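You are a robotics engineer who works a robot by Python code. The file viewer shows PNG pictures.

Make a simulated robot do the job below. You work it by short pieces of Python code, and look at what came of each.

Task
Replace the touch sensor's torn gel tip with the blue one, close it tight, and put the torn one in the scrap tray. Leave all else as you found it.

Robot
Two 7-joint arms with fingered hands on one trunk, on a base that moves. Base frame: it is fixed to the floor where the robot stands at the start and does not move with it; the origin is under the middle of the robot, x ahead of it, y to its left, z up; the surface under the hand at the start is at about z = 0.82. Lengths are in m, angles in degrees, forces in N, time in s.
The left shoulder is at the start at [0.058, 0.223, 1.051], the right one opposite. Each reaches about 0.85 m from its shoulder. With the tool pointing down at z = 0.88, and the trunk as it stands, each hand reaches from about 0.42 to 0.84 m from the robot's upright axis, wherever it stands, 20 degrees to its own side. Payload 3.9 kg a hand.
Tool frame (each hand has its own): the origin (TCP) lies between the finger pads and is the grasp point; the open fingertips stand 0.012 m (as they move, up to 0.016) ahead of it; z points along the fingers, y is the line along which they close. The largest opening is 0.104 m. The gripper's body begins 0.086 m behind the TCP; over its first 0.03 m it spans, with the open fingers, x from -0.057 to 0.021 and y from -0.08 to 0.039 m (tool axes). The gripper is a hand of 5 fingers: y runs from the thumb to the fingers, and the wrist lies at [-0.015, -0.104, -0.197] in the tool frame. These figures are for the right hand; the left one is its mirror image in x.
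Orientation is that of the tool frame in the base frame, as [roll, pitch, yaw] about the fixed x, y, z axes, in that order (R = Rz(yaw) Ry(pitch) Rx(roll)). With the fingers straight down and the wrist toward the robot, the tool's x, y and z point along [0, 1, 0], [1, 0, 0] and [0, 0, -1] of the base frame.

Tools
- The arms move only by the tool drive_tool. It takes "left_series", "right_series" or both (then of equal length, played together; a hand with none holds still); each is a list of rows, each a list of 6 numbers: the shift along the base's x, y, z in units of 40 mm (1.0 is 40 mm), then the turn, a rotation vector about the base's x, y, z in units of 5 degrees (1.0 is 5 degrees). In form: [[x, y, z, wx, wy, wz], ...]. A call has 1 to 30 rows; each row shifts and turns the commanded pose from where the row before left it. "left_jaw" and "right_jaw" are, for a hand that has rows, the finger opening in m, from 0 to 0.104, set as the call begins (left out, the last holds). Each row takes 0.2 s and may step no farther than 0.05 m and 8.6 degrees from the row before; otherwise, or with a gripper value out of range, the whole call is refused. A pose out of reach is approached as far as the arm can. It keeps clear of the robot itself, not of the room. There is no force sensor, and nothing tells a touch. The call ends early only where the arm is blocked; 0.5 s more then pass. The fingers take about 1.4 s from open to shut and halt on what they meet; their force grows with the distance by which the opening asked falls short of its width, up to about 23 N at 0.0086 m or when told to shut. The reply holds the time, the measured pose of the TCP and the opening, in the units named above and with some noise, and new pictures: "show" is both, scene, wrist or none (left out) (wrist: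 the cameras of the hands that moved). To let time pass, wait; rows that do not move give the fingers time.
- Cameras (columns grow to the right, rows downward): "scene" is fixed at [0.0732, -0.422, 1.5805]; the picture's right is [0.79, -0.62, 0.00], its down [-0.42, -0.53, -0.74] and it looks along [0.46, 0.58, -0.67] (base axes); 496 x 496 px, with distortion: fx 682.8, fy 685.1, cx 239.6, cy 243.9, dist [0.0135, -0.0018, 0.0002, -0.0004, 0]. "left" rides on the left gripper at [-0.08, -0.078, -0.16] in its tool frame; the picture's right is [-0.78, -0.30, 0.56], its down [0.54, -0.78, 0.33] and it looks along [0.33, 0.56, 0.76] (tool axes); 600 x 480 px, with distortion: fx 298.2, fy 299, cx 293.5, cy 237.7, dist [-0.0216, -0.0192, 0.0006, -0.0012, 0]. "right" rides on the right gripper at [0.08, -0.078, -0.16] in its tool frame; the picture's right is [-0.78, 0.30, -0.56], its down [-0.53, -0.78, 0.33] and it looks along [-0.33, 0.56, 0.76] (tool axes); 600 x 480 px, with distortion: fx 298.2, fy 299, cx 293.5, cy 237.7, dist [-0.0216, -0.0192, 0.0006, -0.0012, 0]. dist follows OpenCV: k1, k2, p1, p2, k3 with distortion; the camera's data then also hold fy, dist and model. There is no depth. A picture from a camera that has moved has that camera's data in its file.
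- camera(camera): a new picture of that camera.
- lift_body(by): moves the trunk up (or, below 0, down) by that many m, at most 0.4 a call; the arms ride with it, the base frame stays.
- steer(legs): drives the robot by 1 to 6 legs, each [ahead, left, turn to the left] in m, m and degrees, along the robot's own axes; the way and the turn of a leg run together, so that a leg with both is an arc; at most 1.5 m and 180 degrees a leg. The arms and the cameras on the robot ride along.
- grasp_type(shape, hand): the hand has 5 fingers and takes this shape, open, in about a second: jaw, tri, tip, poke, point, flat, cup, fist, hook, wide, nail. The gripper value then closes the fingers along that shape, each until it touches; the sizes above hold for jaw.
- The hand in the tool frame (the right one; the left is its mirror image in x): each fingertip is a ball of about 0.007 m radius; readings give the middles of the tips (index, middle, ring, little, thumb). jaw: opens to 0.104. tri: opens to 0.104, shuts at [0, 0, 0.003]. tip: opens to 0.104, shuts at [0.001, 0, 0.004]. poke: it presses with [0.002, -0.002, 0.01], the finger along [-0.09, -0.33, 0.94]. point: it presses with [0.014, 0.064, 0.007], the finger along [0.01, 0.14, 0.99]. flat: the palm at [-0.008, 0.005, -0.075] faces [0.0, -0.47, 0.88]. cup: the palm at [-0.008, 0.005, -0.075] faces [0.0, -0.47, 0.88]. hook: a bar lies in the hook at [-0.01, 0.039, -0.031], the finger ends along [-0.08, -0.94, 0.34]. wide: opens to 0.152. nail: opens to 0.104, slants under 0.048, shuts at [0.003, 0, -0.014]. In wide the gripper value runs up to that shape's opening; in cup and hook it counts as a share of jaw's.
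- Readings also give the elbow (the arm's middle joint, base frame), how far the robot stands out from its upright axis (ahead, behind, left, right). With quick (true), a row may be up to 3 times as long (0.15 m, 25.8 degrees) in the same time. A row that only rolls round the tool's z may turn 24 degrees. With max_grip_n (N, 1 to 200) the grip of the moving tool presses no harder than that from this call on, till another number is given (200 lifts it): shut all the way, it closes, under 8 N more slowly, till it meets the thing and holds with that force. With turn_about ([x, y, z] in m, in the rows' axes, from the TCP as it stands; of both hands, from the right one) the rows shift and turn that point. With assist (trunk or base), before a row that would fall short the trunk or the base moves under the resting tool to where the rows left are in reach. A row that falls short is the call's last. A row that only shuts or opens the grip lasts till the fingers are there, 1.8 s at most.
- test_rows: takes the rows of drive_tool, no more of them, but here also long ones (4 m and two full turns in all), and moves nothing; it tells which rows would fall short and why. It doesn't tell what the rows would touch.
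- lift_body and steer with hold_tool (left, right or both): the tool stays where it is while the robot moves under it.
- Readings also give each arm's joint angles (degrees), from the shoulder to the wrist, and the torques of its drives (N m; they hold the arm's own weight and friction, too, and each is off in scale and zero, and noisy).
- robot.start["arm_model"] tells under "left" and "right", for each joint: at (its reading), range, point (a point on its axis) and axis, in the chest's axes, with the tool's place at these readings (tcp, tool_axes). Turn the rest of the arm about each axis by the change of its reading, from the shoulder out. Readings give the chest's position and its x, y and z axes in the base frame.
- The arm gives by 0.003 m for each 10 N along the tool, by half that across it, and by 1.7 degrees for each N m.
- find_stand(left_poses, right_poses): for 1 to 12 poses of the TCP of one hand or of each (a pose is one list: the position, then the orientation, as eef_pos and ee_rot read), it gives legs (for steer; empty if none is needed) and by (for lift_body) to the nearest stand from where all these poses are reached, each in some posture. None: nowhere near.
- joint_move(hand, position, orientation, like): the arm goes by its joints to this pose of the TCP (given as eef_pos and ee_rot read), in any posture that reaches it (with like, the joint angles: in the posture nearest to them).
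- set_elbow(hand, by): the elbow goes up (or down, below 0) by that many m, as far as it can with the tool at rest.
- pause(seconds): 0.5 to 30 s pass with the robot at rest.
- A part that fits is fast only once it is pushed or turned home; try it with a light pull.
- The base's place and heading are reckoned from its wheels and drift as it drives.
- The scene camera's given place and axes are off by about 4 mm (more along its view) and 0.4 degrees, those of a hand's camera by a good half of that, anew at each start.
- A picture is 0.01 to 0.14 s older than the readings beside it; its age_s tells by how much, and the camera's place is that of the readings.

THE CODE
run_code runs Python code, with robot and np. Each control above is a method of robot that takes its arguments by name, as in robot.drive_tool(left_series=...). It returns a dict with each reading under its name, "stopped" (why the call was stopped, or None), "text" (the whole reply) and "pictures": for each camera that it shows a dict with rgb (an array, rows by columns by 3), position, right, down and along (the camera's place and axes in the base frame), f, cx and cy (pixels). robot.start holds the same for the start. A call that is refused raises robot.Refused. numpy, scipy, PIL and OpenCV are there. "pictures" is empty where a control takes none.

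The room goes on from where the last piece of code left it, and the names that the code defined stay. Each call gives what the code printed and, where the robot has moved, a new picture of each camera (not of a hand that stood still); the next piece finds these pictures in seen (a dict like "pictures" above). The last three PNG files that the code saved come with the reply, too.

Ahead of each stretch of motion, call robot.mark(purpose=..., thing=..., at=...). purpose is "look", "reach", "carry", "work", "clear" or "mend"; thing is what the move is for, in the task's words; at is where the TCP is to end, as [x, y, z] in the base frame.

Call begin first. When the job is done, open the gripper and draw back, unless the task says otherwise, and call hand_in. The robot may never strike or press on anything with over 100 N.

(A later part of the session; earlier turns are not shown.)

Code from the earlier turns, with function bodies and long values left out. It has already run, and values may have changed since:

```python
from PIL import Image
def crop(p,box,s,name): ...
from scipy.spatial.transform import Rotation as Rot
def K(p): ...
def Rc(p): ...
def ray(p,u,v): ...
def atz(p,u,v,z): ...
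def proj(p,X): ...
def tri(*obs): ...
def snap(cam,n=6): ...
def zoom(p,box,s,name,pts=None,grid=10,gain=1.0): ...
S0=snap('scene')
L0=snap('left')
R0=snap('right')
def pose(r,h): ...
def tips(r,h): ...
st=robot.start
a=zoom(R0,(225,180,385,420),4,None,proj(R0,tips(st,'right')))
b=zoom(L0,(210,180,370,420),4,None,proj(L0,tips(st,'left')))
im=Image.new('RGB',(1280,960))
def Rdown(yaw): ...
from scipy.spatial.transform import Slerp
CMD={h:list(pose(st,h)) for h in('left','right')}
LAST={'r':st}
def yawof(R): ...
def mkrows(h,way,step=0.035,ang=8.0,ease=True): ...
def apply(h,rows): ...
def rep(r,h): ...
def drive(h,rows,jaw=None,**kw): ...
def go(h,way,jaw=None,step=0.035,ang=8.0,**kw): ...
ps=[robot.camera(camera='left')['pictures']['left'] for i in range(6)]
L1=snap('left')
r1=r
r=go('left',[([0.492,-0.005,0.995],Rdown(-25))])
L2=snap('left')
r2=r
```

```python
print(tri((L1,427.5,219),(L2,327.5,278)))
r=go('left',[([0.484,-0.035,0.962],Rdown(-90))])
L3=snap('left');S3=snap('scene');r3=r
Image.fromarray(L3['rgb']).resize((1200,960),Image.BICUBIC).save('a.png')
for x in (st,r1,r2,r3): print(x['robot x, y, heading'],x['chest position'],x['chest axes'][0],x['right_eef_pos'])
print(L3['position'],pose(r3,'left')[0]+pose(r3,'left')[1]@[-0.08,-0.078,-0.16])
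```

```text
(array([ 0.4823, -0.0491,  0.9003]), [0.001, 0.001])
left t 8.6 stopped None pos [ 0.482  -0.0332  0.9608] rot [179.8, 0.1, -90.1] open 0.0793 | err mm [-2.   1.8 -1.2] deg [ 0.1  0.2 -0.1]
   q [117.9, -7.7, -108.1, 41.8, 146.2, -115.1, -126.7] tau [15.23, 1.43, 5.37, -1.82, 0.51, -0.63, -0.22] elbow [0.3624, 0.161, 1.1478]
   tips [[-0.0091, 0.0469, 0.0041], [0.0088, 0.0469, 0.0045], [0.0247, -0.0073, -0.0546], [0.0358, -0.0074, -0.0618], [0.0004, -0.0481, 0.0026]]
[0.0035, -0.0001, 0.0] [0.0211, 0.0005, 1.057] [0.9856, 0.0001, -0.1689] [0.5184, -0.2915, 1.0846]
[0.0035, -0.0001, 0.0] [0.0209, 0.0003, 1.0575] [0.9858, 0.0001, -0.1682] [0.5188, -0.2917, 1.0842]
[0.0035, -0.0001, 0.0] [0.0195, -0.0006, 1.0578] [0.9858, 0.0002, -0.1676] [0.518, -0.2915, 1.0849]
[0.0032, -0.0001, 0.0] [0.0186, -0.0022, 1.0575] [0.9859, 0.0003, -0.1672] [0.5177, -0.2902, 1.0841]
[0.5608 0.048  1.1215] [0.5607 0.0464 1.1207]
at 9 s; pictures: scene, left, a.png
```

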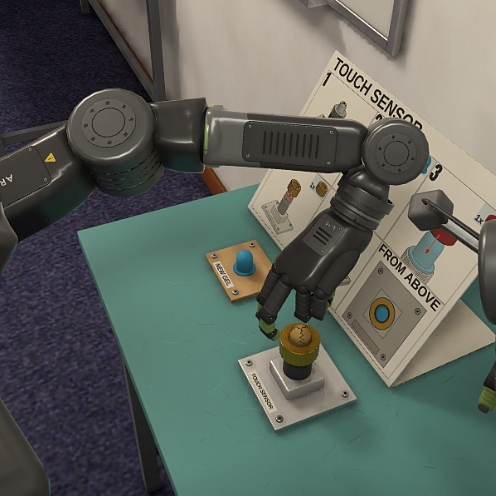

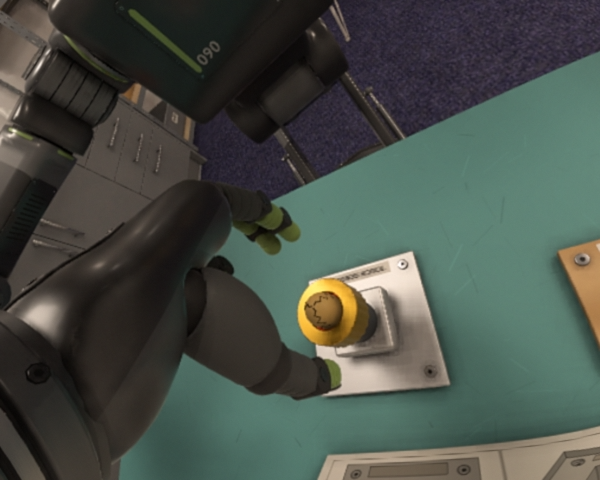

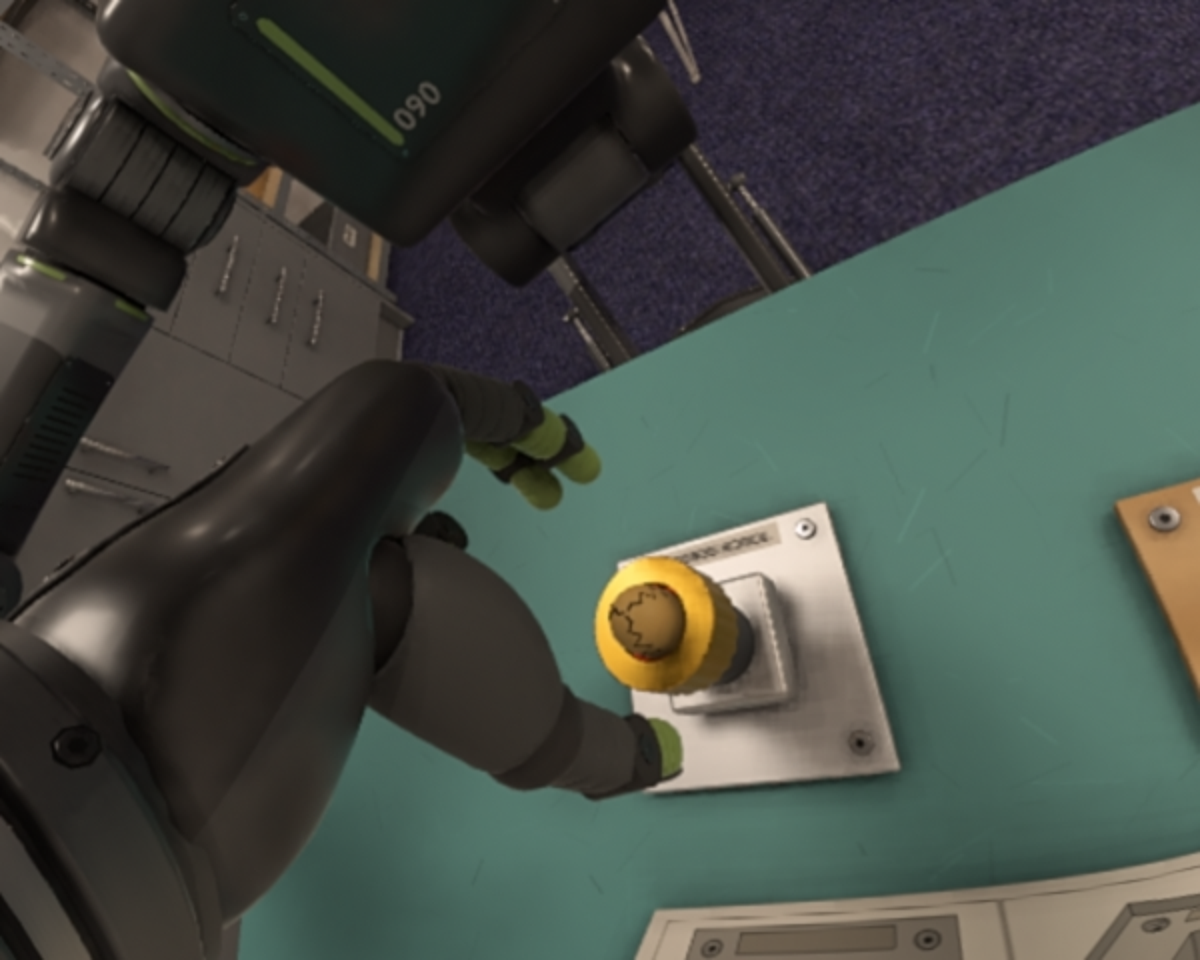

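```python
for L,rr in((L0,st),(L1,r1),(L2,r2),(L3,r3)):
    p,R=pose(rr,'left'); print(R.T@(L['position']-p),R.T@L['along'],R.T@L['right'])
zoom(L1,(280,170,540,480),4,'a.png')
zoom(L2,(260,215,520,480),4,'b.png')
zoom(L3,(280,230,600,480),4,'c.png')
```

```text
[-0.0784 -0.079  -0.159 ] [0.3332 0.5571 0.7607] [-0.7747 -0.2981  0.5577]
[-0.0797 -0.0796 -0.161 ] [0.3324 0.5579 0.7604] [-0.7754 -0.2976  0.5571]
[-0.0806 -0.0792 -0.1608] [0.3353 0.5569 0.7599] [-0.7751 -0.2956  0.5585]
[-0.0816 -0.0781 -0.1608] [0.334  0.5559 0.7612] [-0.7768 -0.2949  0.5563]
at 9 s; pictures: a.png, b.png, c.png
```

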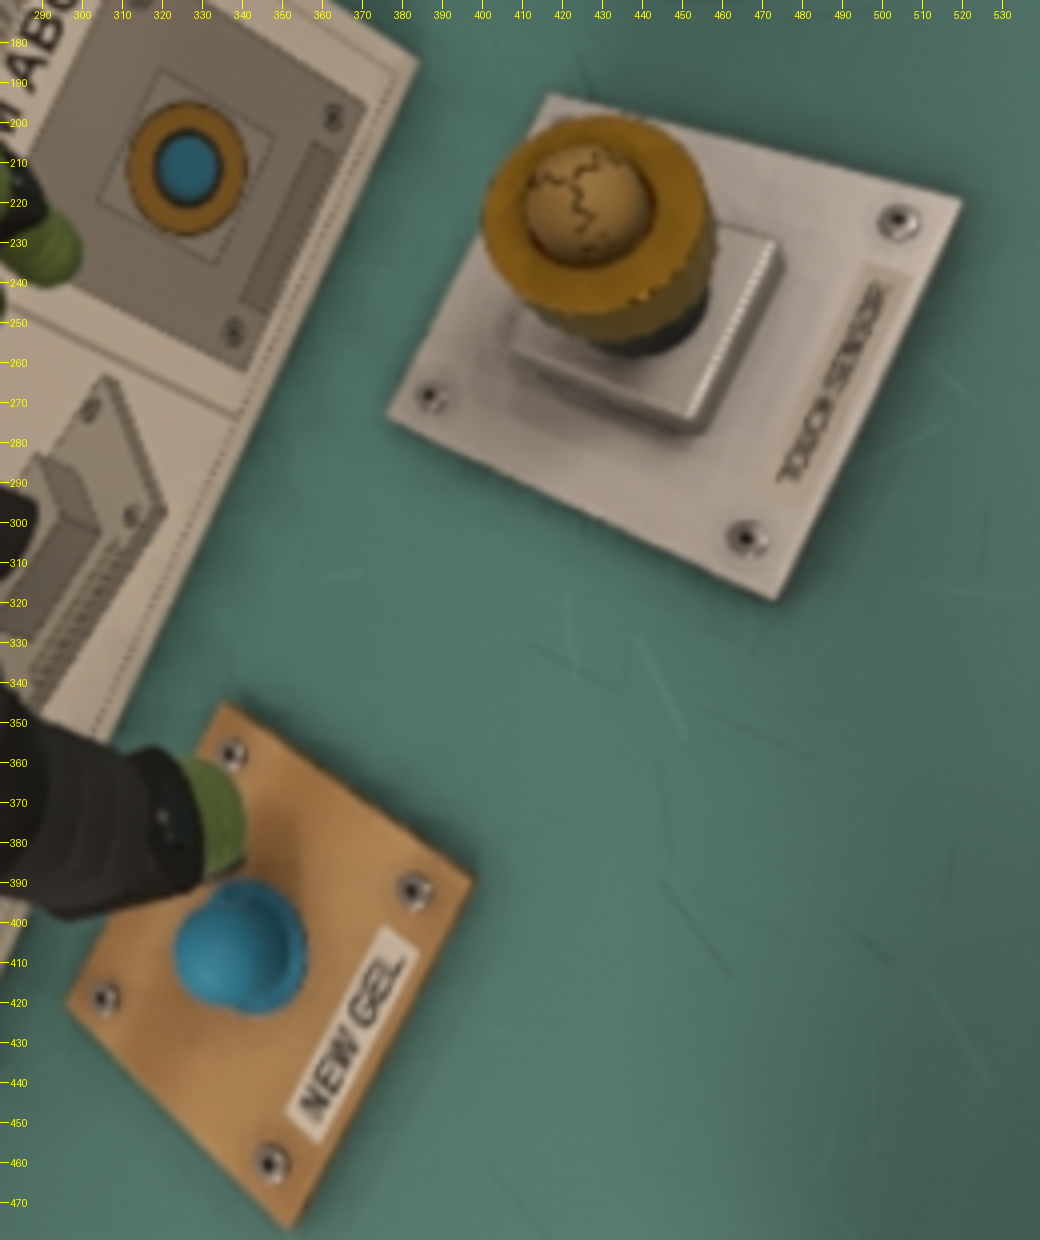

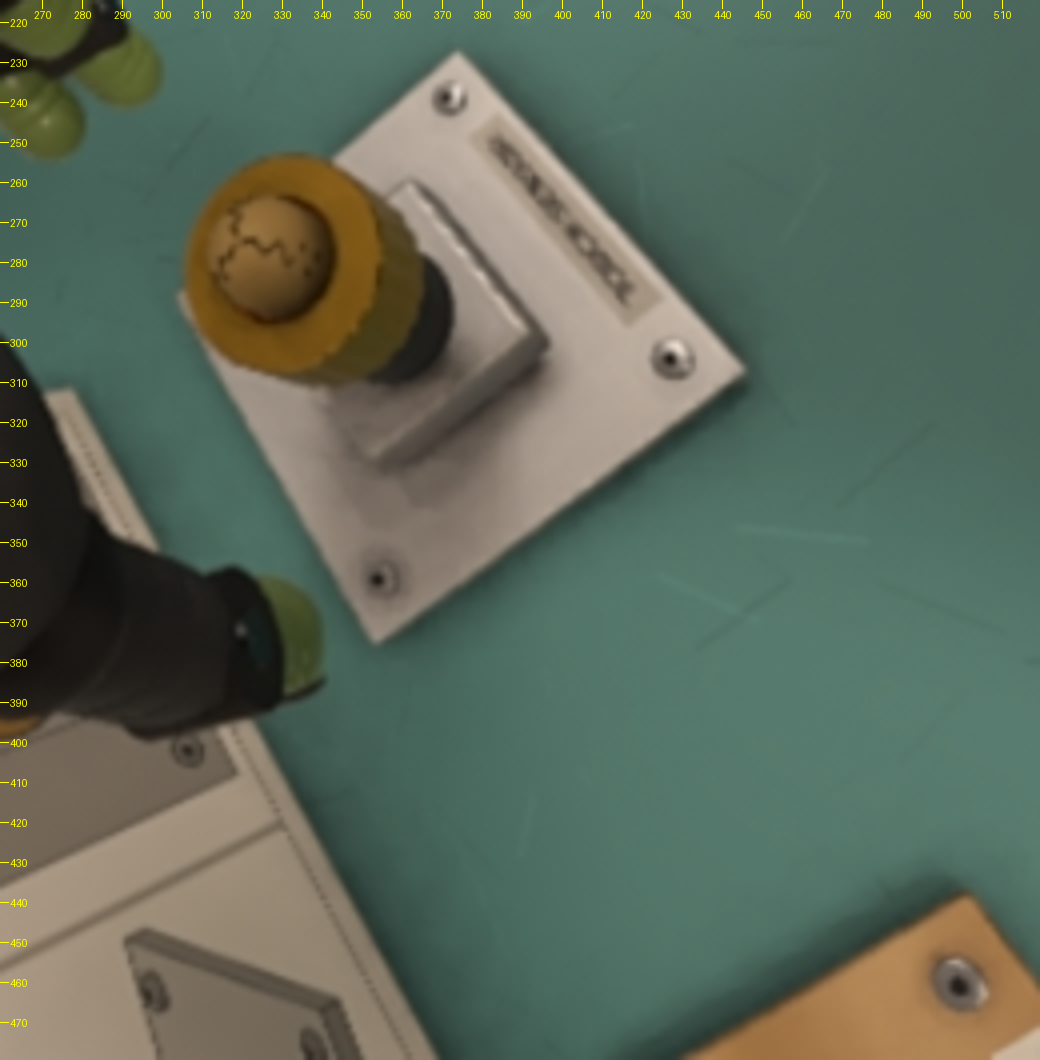

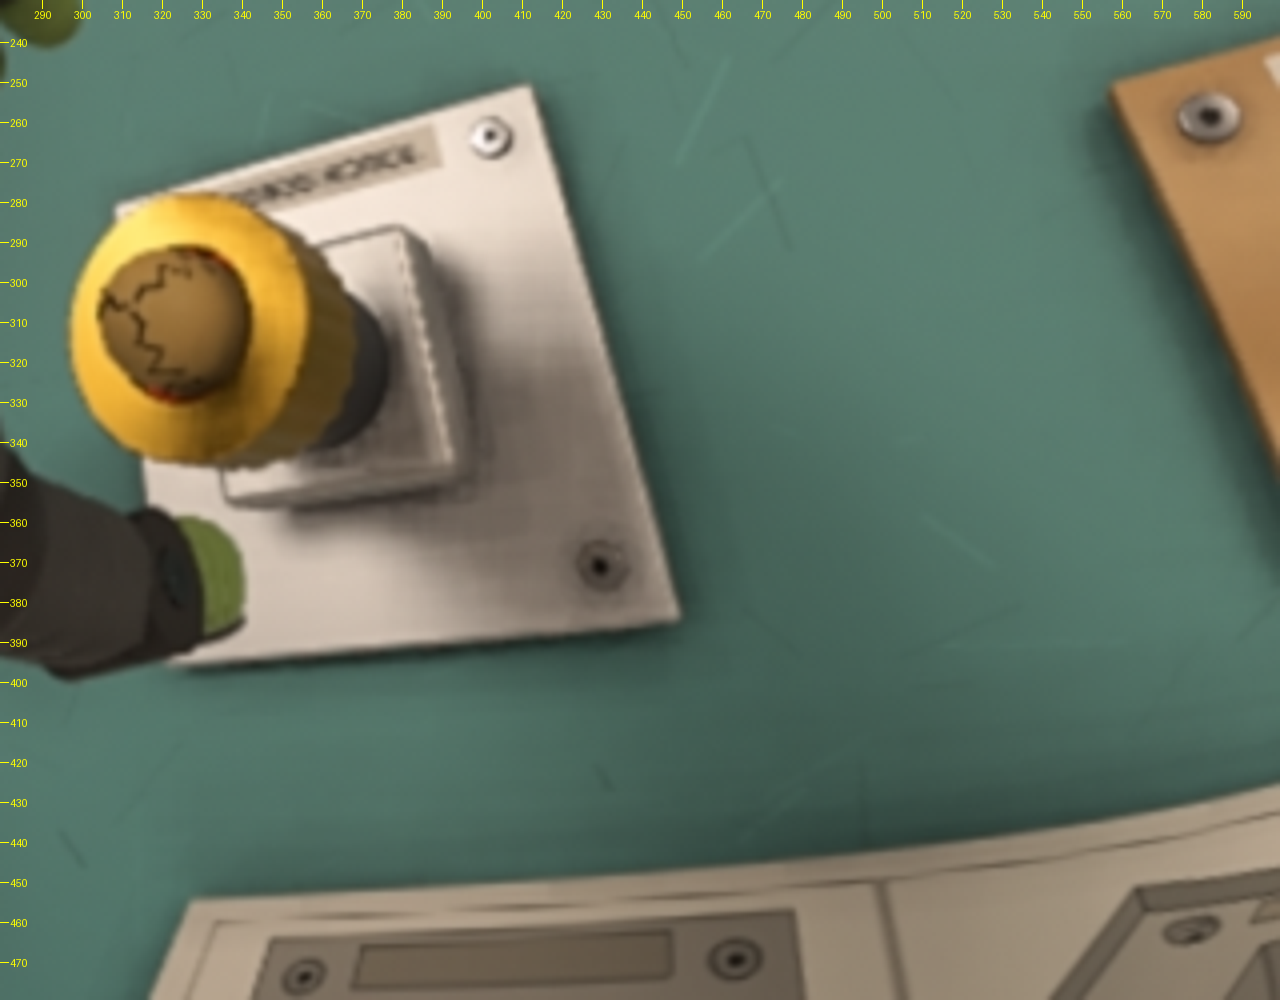

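```python
from scipy.optimize import least_squares
from scipy import ndimage as ndi
def dark(p,u,v,r=2):
    g=p['rgb'].astype(float).mean(2); g=ndi.gaussian_filter(g,0.6)
    iu,iv=int(round(u)),int(round(v)); w=g[iv-r:iv+r+1,iu-r:iu+r+1]
    j,i=np.unravel_index(w.argmin(),w.shape); iu+=i-r; iv+=j-r
    f=lambda a,b,c:0.5*(a-c)/(a-2*b+c)
    return (iu+f(*g[iv,iu-1:iu+2]),iv+f(*g[iv-1:iv+2,iu]))
V={'S0':(S0,'scene'),'L0':(L0,'left'),'R0':(R0,'right'),'L1':(L1,'left'),'L2':(L2,'left'),'L3':(L3,'left')}
OBS=[]
def ob(view,d):
    for n,uv in d.items():
        if n[0]=='s': OBS.append((view,n,np.array(dark(V[view][0],*uv)),0.3))
        else: OBS.append((view,n,np.array(uv,float),0.8))
ob('S0',dict(sNL=(248.4,361.5),sNR=(279,417.3),sFR=(344.8,392.5),cNL=(237.3,359.5),cNR=(275,429.7),cFR=(356.6,398.3),
  sgFL=(251.5,243.7),sgFR=(274.5,278.5),sgNR=(235,290.8),sgNL=(214,254.7),gFL=(255,239),gFR=(284.5,283.3),gNR=(231,300),gNL=(204.5,254),
  skNL=(349,315),skNR=(383,356.5),skFR=(417,311),skFL=(380.5,270.5)))
ob('L0',dict(sFL=(576.6,276.7),cFL=(559.3,270.7),sgFL=(386.8,313.3),sgFR=(452.5,299.8),sgNR=(469.7,355),sgNL=(397.8,364),gFL=(377.7,307),gFR=(460.5,288.7),gNR=(484.3,364.3),gNL=(391.7,375.2),skFL=(528.3,162),skNL=(543,222)))
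ob('R0',dict(sFR=(26.8,254.5),cFR=(44.8,255.6),skNL=(12,149.5),skNR=(68,199.3),skFR=(100,149),skFL=(40,93)))
ob('L1',dict(sFL=(386.7,268.2),sNL=(465.8,303.8),sNR=(504,224.5),cFL=(375.7,273),cNL=(473.3,319.7),cNR=(520,219.3),cFR=(416.7,192.5),
  sgFR=(337,357.8),sgNR=(382.5,392),sgNL=(346.6,460.5),sgFL=(305.6,419),gFR=(335,344.3),gNR=(398.5,389.3),gNL=(351.7,476.7),gFL=(295.5,420),skNR=(363,198.7),skNL=(337.8,252.3)))
ob('L2',dict(sFL=(353.7,359.2),sNL=(427,304),sNR=(371,238.5),cFL=(353.2,375.5),cNL=(446,307),cNR=(374,226.7),sgNR=(499,461),gNR=(501.7,436.7),skNL=(306.3,402),skFL=(233.5,434)))
ob('L3',dict(sFL=(429.4,371),sNL=(402,263),cFL=(449.7,384.3),cNL=(412,250.3),cNR=(308,280.7),sgNR=(582,258.5),gNR=(556.5,250.3),skNR=(355.5,473.5),skNL=(463.3,469.3)))
def corr(p,d):
    q=dict(p); R=Rc(p); q['position']=p['position']+R.T@d[:3]
    R2=Rot.from_rotvec(d[3:]).as_matrix().T@R
    q['right'],q['down'],q['along']=R2; return q
FIX=[]  # (view, X, uv, sigma)
tl=tips(st,'left');tr=tips(st,'right')
FIX+=[('S0',tl[0],(278.3,101.2),1.2),('S0',tl[1],(270.3,96.7),1.2),('S0',tl[2],(263,89.5),1.2)]
FIX+=[('R0',tr[0],(302.2,220),1.5),('R0',tr[1],(318.7,232),1.5),('R0',tr[2],(337.7,240.7),1.5)]
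FIX+=[('L0',tl[0],(283,221.5),1.5),('L0',tl[1],(266,234),1.5),('L0',tl[2],(246.3,242.7),1.5)]
def bundle(verbose=True):
    names=sorted({o[1] for o in OBS}); vs=list(V)
    X0=[]
    for n in names:
        oo=[(V[o[0]][0],*o[2]) for o in OBS if o[1]==n]
        X0.append(tri(*oo)[0] if len(oo)>1 else atz(*oo[0],0.83))
    cams=['scene','left','right']; sg={'scene':[.004,.004,.007]+[np.radians(.4)]*3,'left':[.0025]*3+[np.radians(.25)]*3}; sg['right']=sg['left']
    def unpack(x):
        C={c:x[6*i:6*i+6] for i,c in enumerate(cams)}; D={v:x[18+6*i:24+6*i] for i,v in enumerate(vs)}
        X=dict(zip(names,x[18+6*len(vs):].reshape(-1,3))); return C,D,X
    def res(x,det=False):
        C,D,X=unpack(x); Pv={v:corr(V[v][0],C[V[v][1]]+D[v]) for v in vs}; e=[]
        for v in vs:
            oo=[o for o in OBS if o[0]==v]; ff=[f for f in FIX if f[0]==v]
            uv=proj(Pv[v],[X[o[1]] for o in oo]+[f[1] for f in ff])
            d=uv-np.array([o[2] for o in oo+ff]); e+=list((d/np.array([o[3] for o in oo+ff])[:,None]).ravel())
            if det: print(v,'rms',np.sqrt((d**2).mean()).round(2),[(o[1] if isinstance(o[1],str) else 'tip',dd.round(1).tolist()) for o,dd in zip(oo+ff,d) if np.abs(dd).max()>0.8])
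        for c in cams: e+=list(C[c]/sg[c])
        for v in vs: e+=list(D[v]/(np.array([.0005]*3+[np.radians(.08)]*3)*(1e-2 if V[v][1]=='scene' else 1)))
        for grp in(['sNL','sNR','sFL','sFR'],['cNL','cNR','cFL','cFR'],['sgNL','sgNR','sgFL','sgFR'],['gNL','gNR','gFL','gFR']):
            z=np.array([X[g][2] for g in grp]); e+=list((z-z.mean())/0.0002)
            e+=list((X[grp[0]]+X[grp[3]]-X[grp[1]]-X[grp[2]])[:2]/0.0002)
        return np.array(e)
    s=least_squares(res,np.r_[np.zeros(18+6*len(vs)),np.ravel(X0)],x_scale=0.001,loss='soft_l1',f_scale=2)
    C,D,X=unpack(s.x)
    if verbose:
        res(s.x,True)
        for c in cams: print(c,C[c][:3]*1000,np.degrees(C[c][3:]))
        for v in vs: print(v,D[v][:3]*1000,np.degrees(D[v][3:]))
        for g in('s','c','sg','g'): print(g,np.mean([X[g+k] for k in('NL','NR','FL','FR')],0),np.linalg.norm(X[g+'NL']-X[g+'NR']),np.linalg.norm(X[g+'NL']-X[g+'FL']))
    return C,D,X
C,D,X=bundle()
```

```text
S0 rms 0.2 []
L0 rms 0.36 [('tip', [1.0, -1.3])]
R0 rms 0.39 [('tip', [0.2, 1.5])]
L1 rms 0.2 []
L2 rms 0.2 []
L3 rms 0.15 []
scene [ 3.0575  0.3906 -3.2428] [-0.2601  0.2952 -0.0993]
left [ 0.3018 -0.5939  4.7481] [-0.0346 -0.021  -0.117 ]
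right [ 1.1187  1.9815 -1.5356] [-0.017   0.011   0.1512]
S0 [ 0.  0. -0.] [-0.  0. -0.]
L0 [ 0.2029 -0.5421 -0.2415] [ 0.0418  0.0376 -0.048 ]
R0 [ 0.0437  0.0739 -0.0588] [-0.0017  0.0011  0.0149]
L1 [-0.3073  0.2023  0.0676] [-0.0362 -0.049   0.0245]
L2 [ 0.4631  0.1394 -0.2706] [-0.0273  0.0545 -0.0311]
L3 [-0.3299  0.1175  0.687 ] [ 0.0183 -0.0452  0.042 ]
s [ 0.4807 -0.0398  0.8323] 0.09631011934231293 0.09588861940045698
c [ 0.4806 -0.0396  0.8286] 0.1196151630812512 0.1191988441921036
sg [0.5571 0.1676 0.8327] 0.08590894431721813 0.0660058490142021
g [0.5569 0.1675 0.8286] 0.10966566792973945 0.0900038866063542
at 9 s; pictures: none, as the robot has not moved
```

```python
def cv(v): return corr(V[v][0],C[V[v][1]]+D[v])
def cc(p,cam): return corr(p,C[cam])
def circ(c,r,n=48,R=np.eye(3)):
    t=np.linspace(0,2*np.pi,n,endpoint=False); return np.array(c)+np.c_[r*np.cos(t),r*np.sin(t),0*t]@R.T
def fitcirc(obs,x0,fix={}):
    # obs: list of (pic,[(u,v),..]) rim points of a level circle; x=(cx,cy,z,r)
    def res(x):
        x=x.copy()
        for k,v in fix.items(): x[k]=v
        e=[]
        for p,pts in obs:
            for u,v in pts:
                q=atz(p,u,v,x[2]); e.append(np.linalg.norm(q[:2]-x[:2])-x[3])
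        return np.array(e)*1000
    s=least_squares(res,np.array(x0,float),x_scale=0.001); return s.x,np.sqrt((s.fun**2).mean())
def zp(box,s,pts): return [(box[0]+x/s-.5,box[1]+y/s-.5) for x,y in pts]
top=[(cv('S0'),zp((230,310),8,[(398,228),(722,232),(560,101),(565,357),(445,138),(675,138),(680,316),(445,318)])),
 (cv('L1'),zp((280,170),4,[(481,215),(600,114),(590,314),(520,145),(675,143),(515,290),(709,215),(675,285)])),
 (cv('L2'),zp((260,215),4,[(186,270),(295,153),(380,250),(285,373),(220,185),(215,345),(355,180)])),
 (cv('L3'),zp((280,230),4,[(69,330),(195,192),(309,315),(190,463),(105,232),(105,425),(275,232),(280,415)]))]
print(fitcirc(top,[.48,-.04,.9,.026]))
nx,_=fitcirc(top,[.48,-.04,.9,.026])
def sheet(items,name):
    W=sum(i.width for i in items);H=max(i.height for i in items); im=Image.new('RGB',(W,H));x=0
    for i in items: im.paste(i,(x,0));x+=i.width
    im.save(name)
pts=np.vstack([circ(nx[:3],nx[3]),circ(nx[:3]-[0,0,.022],nx[3]),circ([*nx[:2],0.8486],0.019),circ(nx[:3],0.0145)])
sheet([zoom(cv('S0'),(265,315,335,395),9,None,proj(cv('S0'),pts)),zoom(cv('L2'),(295,245,385,325),8,None,proj(cv('L2'),pts))],'a.png')
```

```text
(array([ 0.4803, -0.0397,  0.9133,  0.0256]), np.float64(0.5755044314015831))
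at 9 s; pictures: a.png
```

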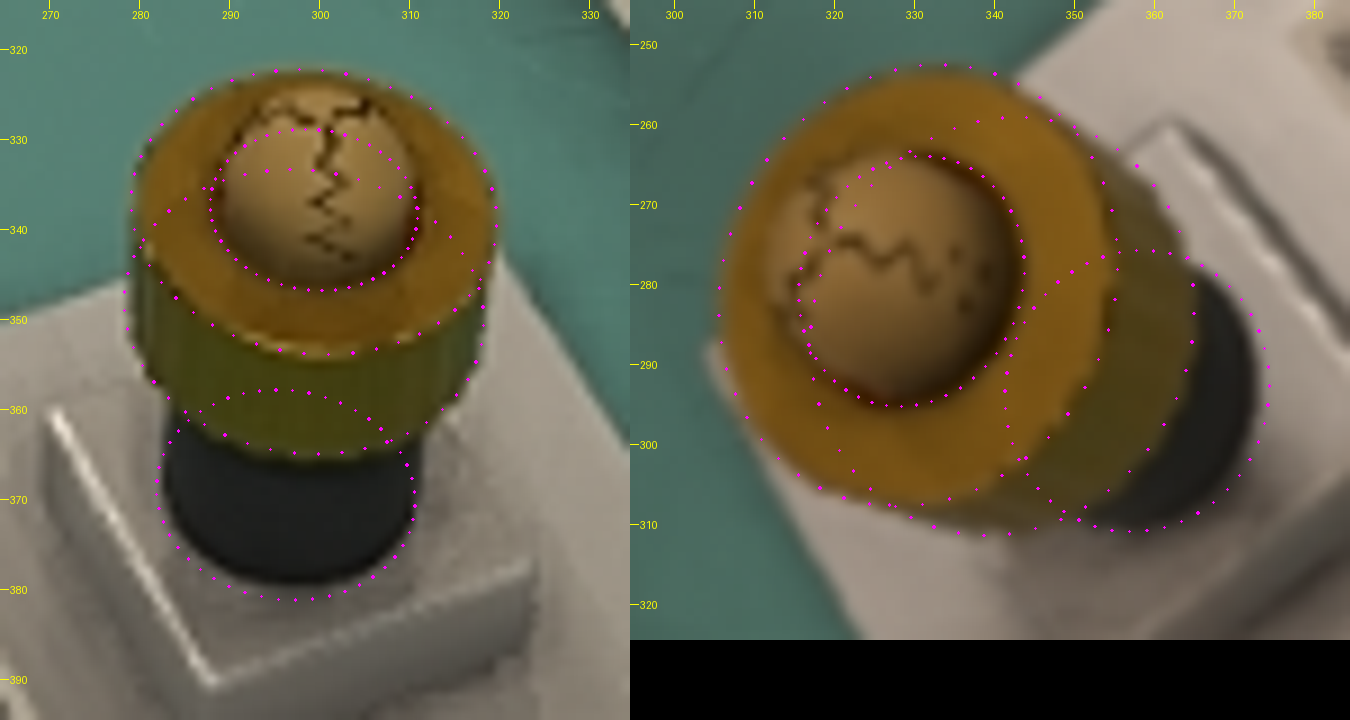

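```python
A=[];b=[]
for L,rr in((L0,st),(L1,r1),(L2,r2),(L3,r3)):
    p,R=pose(rr,'left'); A.append(np.c_[np.eye(3),R[:,:2]]); b.append(L['position']-p-R[:,2]*-0.16)
sol=np.linalg.lstsq(np.vstack(A),np.concatenate(b),rcond=None)[0]; print(sol,(np.vstack(A)@sol-np.concatenate(b))*1000)
MT={'left':np.r_[sol[3:],-0.16],'right':np.r_[-sol[3],sol[4],-0.16]}
RM={'left':Rot.from_matrix([pose(rr,'left')[1].T@Rc(L).T for L,rr in((L0,st),(L1,r1),(L2,r2),(L3,r3))]).mean().as_matrix()}
RM['right']=np.diag([-1,1,1])@RM['left']@np.diag([-1,1,1])
print(RM['right'].T, (pose(st,'right')[1].T@Rc(R0).T).T)
def tcp(p,h):
    R=Rot.from_matrix(Rc(p).T@RM[h].T).as_matrix(); return p['position']-R@MT[h],R
def campose(h):
    return tcp(robot.camera(camera=h)['pictures'][h],h)
AX=np.array([0.4805,-0.0397])
p,R=tcp(L3,'left'); print(p,yawof(R)); off=p-CMD['left'][0]; print(off)
r=go('left',[(np.r_[AX,0.9045]-off,Rdown(-90))],jaw=0.07,step=0.02)
L4=snap('left');S4=snap('scene');r4=r
p,R=tcp(L4,'left'); print(p,yawof(R))
sheet([zoom(L4,(230,190,400,400),4,None),zoom(S4,(240,280,360,420),6,None)],'a.png')
```

```text
[-0.0004  0.0013  0.0004 -0.08   -0.0784] [ 0.1672 -0.2663  1.3712  0.1605  0.2378 -0.5719 -0.1877  0.3361 -0.3594 -0.1401 -0.3075 -0.4399]
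[[-0.7755  0.2966 -0.5574]
 [-0.536  -0.7758  0.3329]
 [-0.3337  0.5569  0.7606]] [[-0.7753  0.2976 -0.557 ]
 [-0.5368 -0.7753  0.3329]
 [-0.3328  0.557   0.7608]]
[ 0.482  -0.0316  0.9615] [179.8193   0.1729 -89.9653]
[-0.002   0.0034 -0.0005]
left t 9.7 stopped None pos [ 0.4809 -0.0426  0.9041] rot [179.8, 0.1, -90.1] open 0.0718 | err mm [-1.633   0.543  -0.8926] deg [ 0.1  0.2 -0.1]
   q [110.1, -6.5, -100.3, 45.4, 135.4, -111.7, -123.5] tau [16.54, 1.26, 5.28, -0.56, 0.68, -0.5, -0.21] elbow [0.377, 0.1688, 1.1002]
   tips [[-0.0095, 0.0419, 0.0041], [0.0091, 0.0415, 0.0033], [0.0247, -0.0073, -0.0546], [0.0366, -0.0082, -0.0617], [-0.0001, -0.0429, 0.0029]]
[ 0.4814 -0.0415  0.9045] [179.8997   0.2253 -89.9176]
at 10 s; pictures: scene, left, a.png
```

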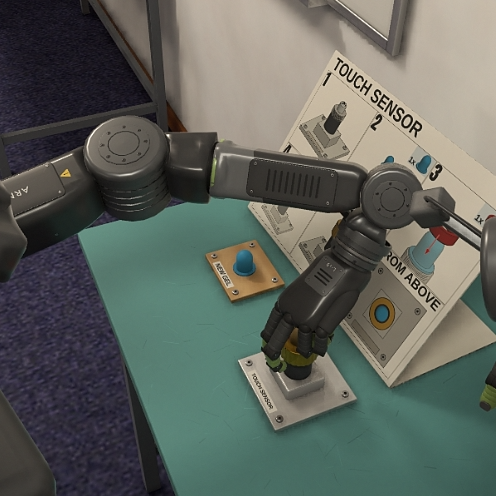

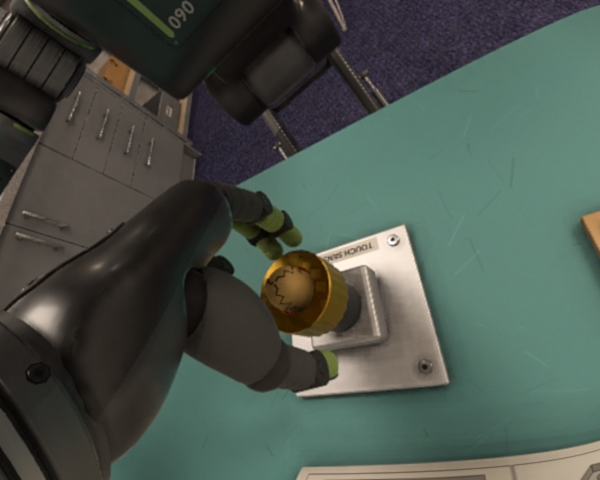

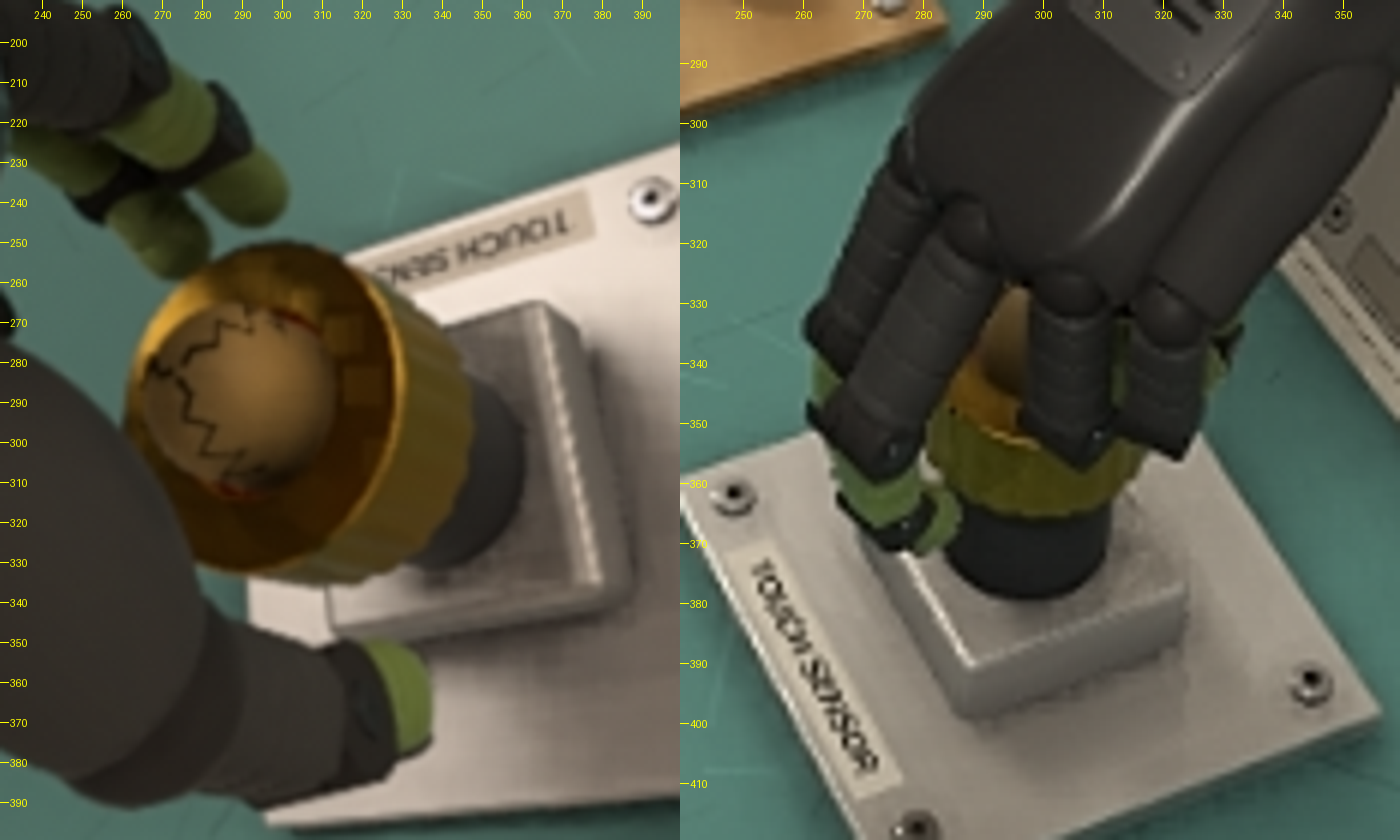

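```python
V['L4']=(L4,'left')
ob('L4',dict(sNL=(392,238.5),sFL=(425,366),cNL=(406.5,224.5),cFL=(450,383.5),cFR=(296,397)))
print(OBS[-5:])
C,D,X=bundle()
def intool(p,h,Xw,pc=None):
    """world point in the tool frame, by way of the (refined) camera pc"""
    c=Rc(pc)@(np.array(Xw)-pc['position'])
    d=C[h]; c=Rot.from_rotvec(d[3:]).as_matrix()@c+d[:3]
    return RM[h]@c+MT[h]
print(intool(L4,'left',[*AX,0.9133],cv('L4')))
pts=np.vstack([circ([*AX,.9133],.0256),circ([*AX,.8903],.0256)])
zoom(L4,(240,215,380,390),6,'a.png',np.vstack([proj(cv('L4'),pts),proj(cv('L4'),tcp(L4,'left')[0]+np.array(r4['left_fingertips'])@tcp(L4,'left')[1].T)]))
```

```text
[('L4', 'sNL', array([392.2334, 238.9254]), 0.3), ('L4', 'sFL', array([424.4339, 366.5339]), 0.3), ('L4', 'cNL', array([406.5, 224.5]), 0.8), ('L4', 'cFL', array([450. , 383.5]), 0.8), ('L4', 'cFR', array([296., 397.]), 0.8)]
S0 rms 0.2 []
L0 rms 0.35 [('tip', [0.9, -1.2])]
R0 rms 0.4 [('tip', [0.2, 1.5])]
L1 rms 0.22 []
L2 rms 0.25 []
L3 rms 0.19 []
L4 rms 0.6 [('cNL', [-1.6, -0.8])]
scene [ 3.0477  0.3014 -3.0939] [-0.2629  0.2964 -0.1005]
left [ 0.3237 -0.6789  4.7187] [-0.0342 -0.0185 -0.1139]
right [ 1.1174  1.9802 -1.5712] [-0.0155  0.0091  0.1526]
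S0 [ 0.  0. -0.] [-0.  0. -0.]
L0 [ 0.2018 -0.5078 -0.2648] [ 0.0382  0.0402 -0.0491]
R0 [ 0.0437  0.0738 -0.0601] [-0.0016  0.0009  0.015 ]
L1 [-0.323   0.1945  0.056 ] [-0.0376 -0.0521  0.0229]
L2 [ 0.4041  0.1321 -0.2692] [-0.0269  0.0463 -0.0318]
L3 [-0.423   0.1327  0.7045] [ 0.0148 -0.0538  0.0433]
L4 [ 0.1387 -0.0276  0.0214] [0.0079 0.0153 0.0023]
s [ 0.4806 -0.0398  0.8326] 0.09624024914992048 0.09588549921712801
c [ 0.4807 -0.0396  0.8283] 0.11980358511653828 0.11912384758164095
sg [0.557  0.1676 0.8329] 0.08588376165696908 0.06598662572891954
g [0.5569 0.1674 0.8288] 0.10963287920406002 0.08997708685041765
[-0.0017  0.0009 -0.0089]
at 10 s; pictures: a.png
```

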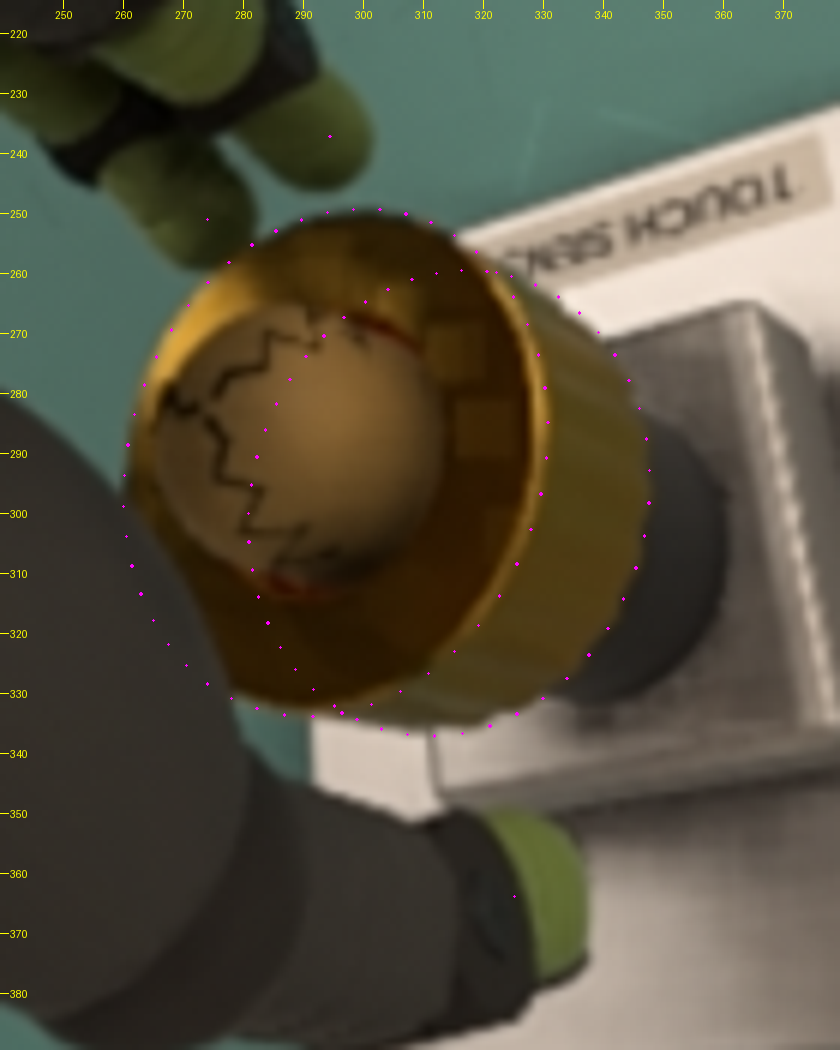

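```python
r=drive('left',[[-0.0008/0.04,0.0015/0.04,0,0,0,0]]+[[0]*6]*3,jaw=0.0)
L5=snap('left');S5=snap('scene');r5=r
print(tcp(L5,'left')[0],yawof(tcp(L5,'left')[1]))
robot.mark(purpose='work',thing="the touch sensor's brass nut",at=[0.4805,-0.0397,0.905])
p0=CMD['left'][0].copy()
r=go('left',[(p0+[0,0,0.0004],Rdown(-30))],ang=6)
L6=snap('left');S6=snap('scene');r6=r
print(tcp(L6,'left')[0],yawof(tcp(L6,'left')[1]))
sheet([zoom(L5,(240,215,380,390),5,None),zoom(L6,(240,215,380,390),5,None)],'a.png')
sheet([zoom(S5,(250,300,350,400),7,None),zoom(S6,(250,300,350,400),7,None)],'b.png')
```

```text
left t 11.0 stopped None pos [ 0.4798 -0.0421  0.9051] rot [179.8, 0.1, -90.1] open 0.0477 | err mm [-1.933  -0.457   0.1074] deg [ 0.1  0.2 -0.1]
   q [110.2, -6.1, -100.3, 46.1, 135.6, -111.6, -123.3] tau [16.29, 1.58, 5.42, -1.36, 0.33, -0.31, -0.28] elbow [0.3799, 0.1715, 1.104]
   tips [[-0.0084, 0.0288, 0.0038], [0.0084, 0.0296, 0.0038], [0.0247, -0.0073, -0.0546], [0.0366, -0.0082, -0.0617], [-0.0008, -0.0337, 0.0037]]
[ 0.4806 -0.04    0.9048] [179.848    0.1637 -90.0533]
left t 13.6 stopped None pos [ 0.4798 -0.0408  0.9058] rot [-179.9, 0.0, -30.0] open 0.0401 | err mm [-1.933   0.843   0.4074] deg [ 0.09 -0.05  0.  ]
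   q [109.8, 16.2, -95.8, 76.5, 133.4, -72.0, -65.6] tau [15.83, 0.0, 7.4, 0.33, 0.97, -0.25, -0.08] elbow [0.3727, 0.2933, 1.1055]
   tips [[-0.0092, 0.0272, 0.0039], [0.0094, 0.0285, 0.0044], [0.026, -0.0052, -0.0648], [0.0376, -0.006, -0.0696], [0.0012, -0.0302, 0.0035]]
[ 0.4801 -0.0398  0.9045] [-179.9422    0.1672  -29.7954]
at 14 s; pictures: scene, left, a.png, b.png
```

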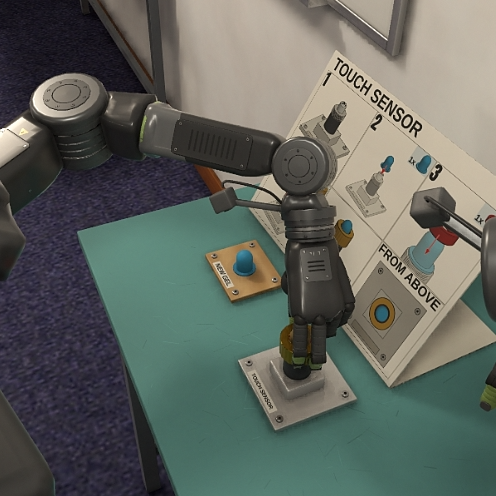

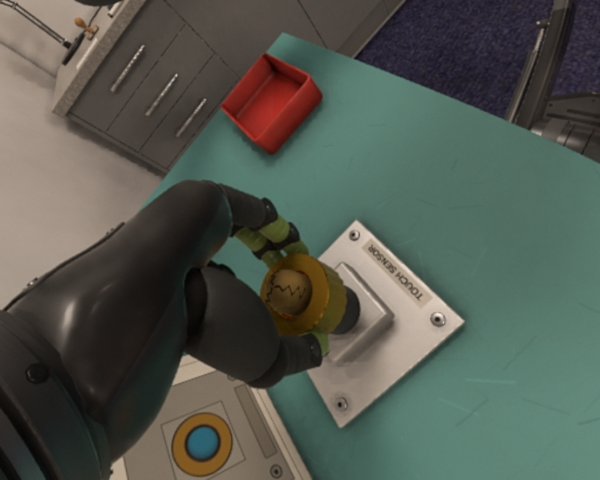

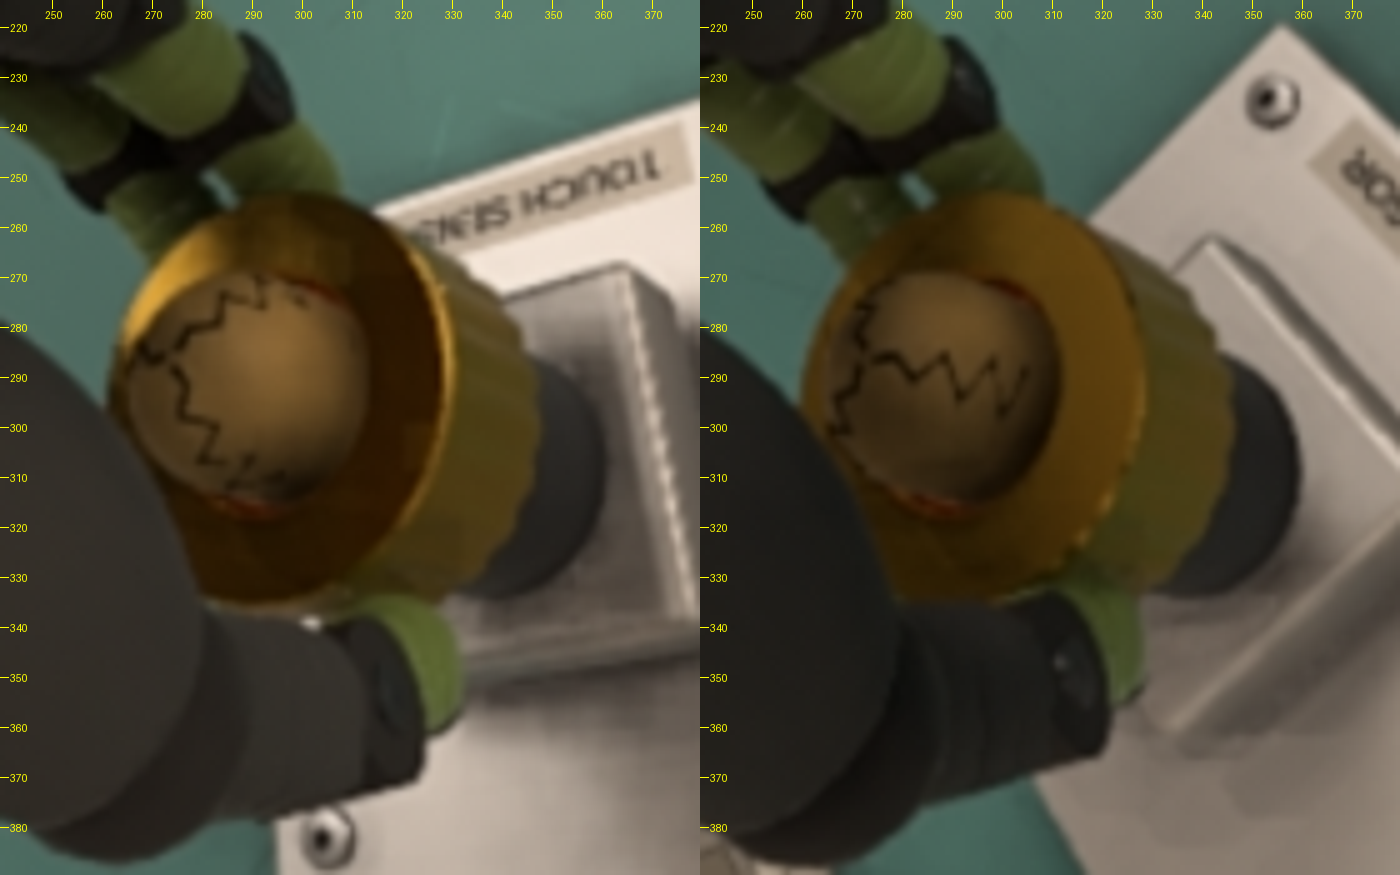

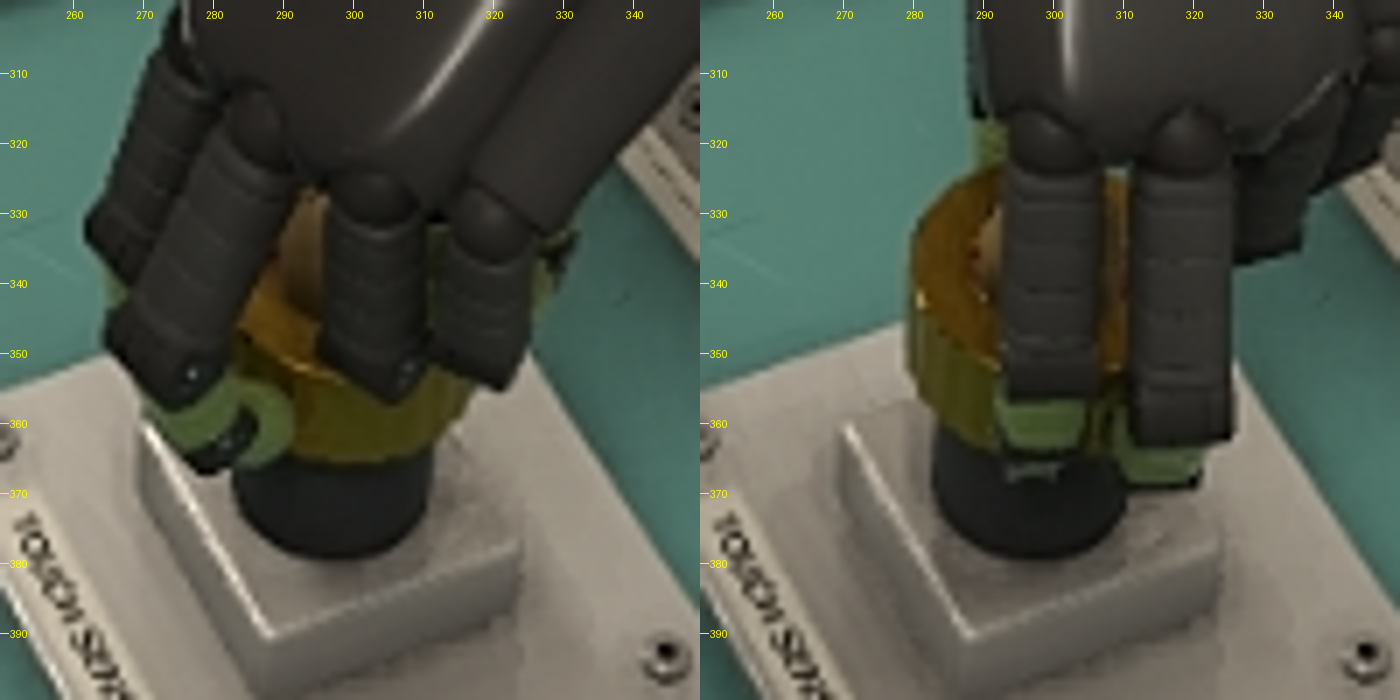

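```python
def locate(p,h,names=('sNL','sNR','sFL','sFR','sgNL','sgNR','sgFL','sgFR'),verbose=False):
    q=cc(p,h); oo=[]
    for n in names:
        u,v=proj(q,X[n])[0]
        if not(8<u<592 and 8<v<472): continue
        try: uv=np.array(dark(p,u,v))
        except Exception: continue
        g=p['rgb'].astype(float).mean(2); iu,iv=int(round(uv[0])),int(round(uv[1]))
        ringv=np.median([g[iv+b,iu+a] for a,b in((3,0),(-3,0),(0,3),(0,-3),(2,2),(-2,2),(2,-2),(-2,-2))])
        if np.linalg.norm(uv-[u,v])<2.2 and g[iv,iu]<0.65*ringv and ringv>60: oo.append((n,uv))
    if not oo: return q
    f=lambda d: np.r_[((proj(corr(p,C[h]+d),[X[n] for n,_ in oo])-np.array([u for _,u in oo]))/0.3).ravel(),d/np.array([.0005]*3+[np.radians(.08)]*3)]
    s=least_squares(f,np.zeros(6),x_scale=1e-3)
    if verbose: print('locate',[n for n,_ in oo],(s.fun[:-6]*0.3).round(2),s.x[:3]*1000)
    return corr(p,C[h]+s.x)
def edgepts(p,Xs,cen,rng=3,thr=4):
    """for 3D rim points Xs, search along the image normal for the strongest colour edge"""
    img=ndi.gaussian_filter(p['rgb'].astype(float),(0.7,0.7,0)); uv=proj(p,Xs); out=[]
    tg=np.gradient(uv,axis=0)
    for a,t in zip(uv,tg):
        n=np.array([t[1],-t[0]]);n/=np.linalg.norm(n)
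        s=np.arange(-rng,rng+.01,.1); pp=a+s[:,None]*n
        prof=np.stack([ndi.map_coordinates(img[...,k],[pp[:,1],pp[:,0]],order=3) for k in range(3)],1)
        g=np.linalg.norm(np.gradient(prof,.1,axis=0),axis=1); i=g.argmax()
        if 0<i<len(s)-1 and g[i]>thr: out.append(tuple(pp[i]))
    return out
def arc(c,r,a0,a1,n=12):
    t=np.radians(np.linspace(a0,a1,n)); return np.array(c)+np.c_[r*np.cos(t),r*np.sin(t),0*t]
def nutz(p,z0=0.9133):
    # near-side bottom rim and top rim, axis fixed
    a=np.degrees(np.arctan2(*(p['position'][:2]-AX)[::-1])); out=[]
    for zz,aa in((z0,a),(z0-0.023,a),(z0,a+180)):
        e=edgepts(p,arc([*AX,zz],.0253,aa-25,aa+25),None,thr=2)
        zs=[]
        for u,v in e:
            zs.append(least_squares(lambda z:np.linalg.norm(atz(p,u,v,z[0])[:2]-AX)-.0253,[zz],x_scale=1e-3).x[0])
        out.append(round(float(np.median(zs)),4) if zs else None)
    return out
for L in(L4,L5,L6): print(nutz(locate(L,'left',verbose=True)))
sheet([zoom(L5,(295,255,355,340),11,None,gain=2),zoom(L6,(295,255,355,340),11,None,gain=2)],'a.png')
```

```text
locate ['sNL'] [0.06 0.  ] [ 0.2153  0.0138 -0.0717]
[0.9152, 0.8896, 0.9136]
locate ['sNL', 'sFR'] [ 0.02 -0.17 -0.12  0.08] [-0.3479 -0.3144 -0.1328]
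[0.9151, 0.8893, 0.9134]
locate ['sNL', 'sNR', 'sFL'] [ 0.2   0.04 -0.01 -0.11 -0.23  0.02] [-0.1004 -0.113  -0.337 ]
[0.913, 0.8895, 0.9135]
at 14 s; pictures: a.png
```

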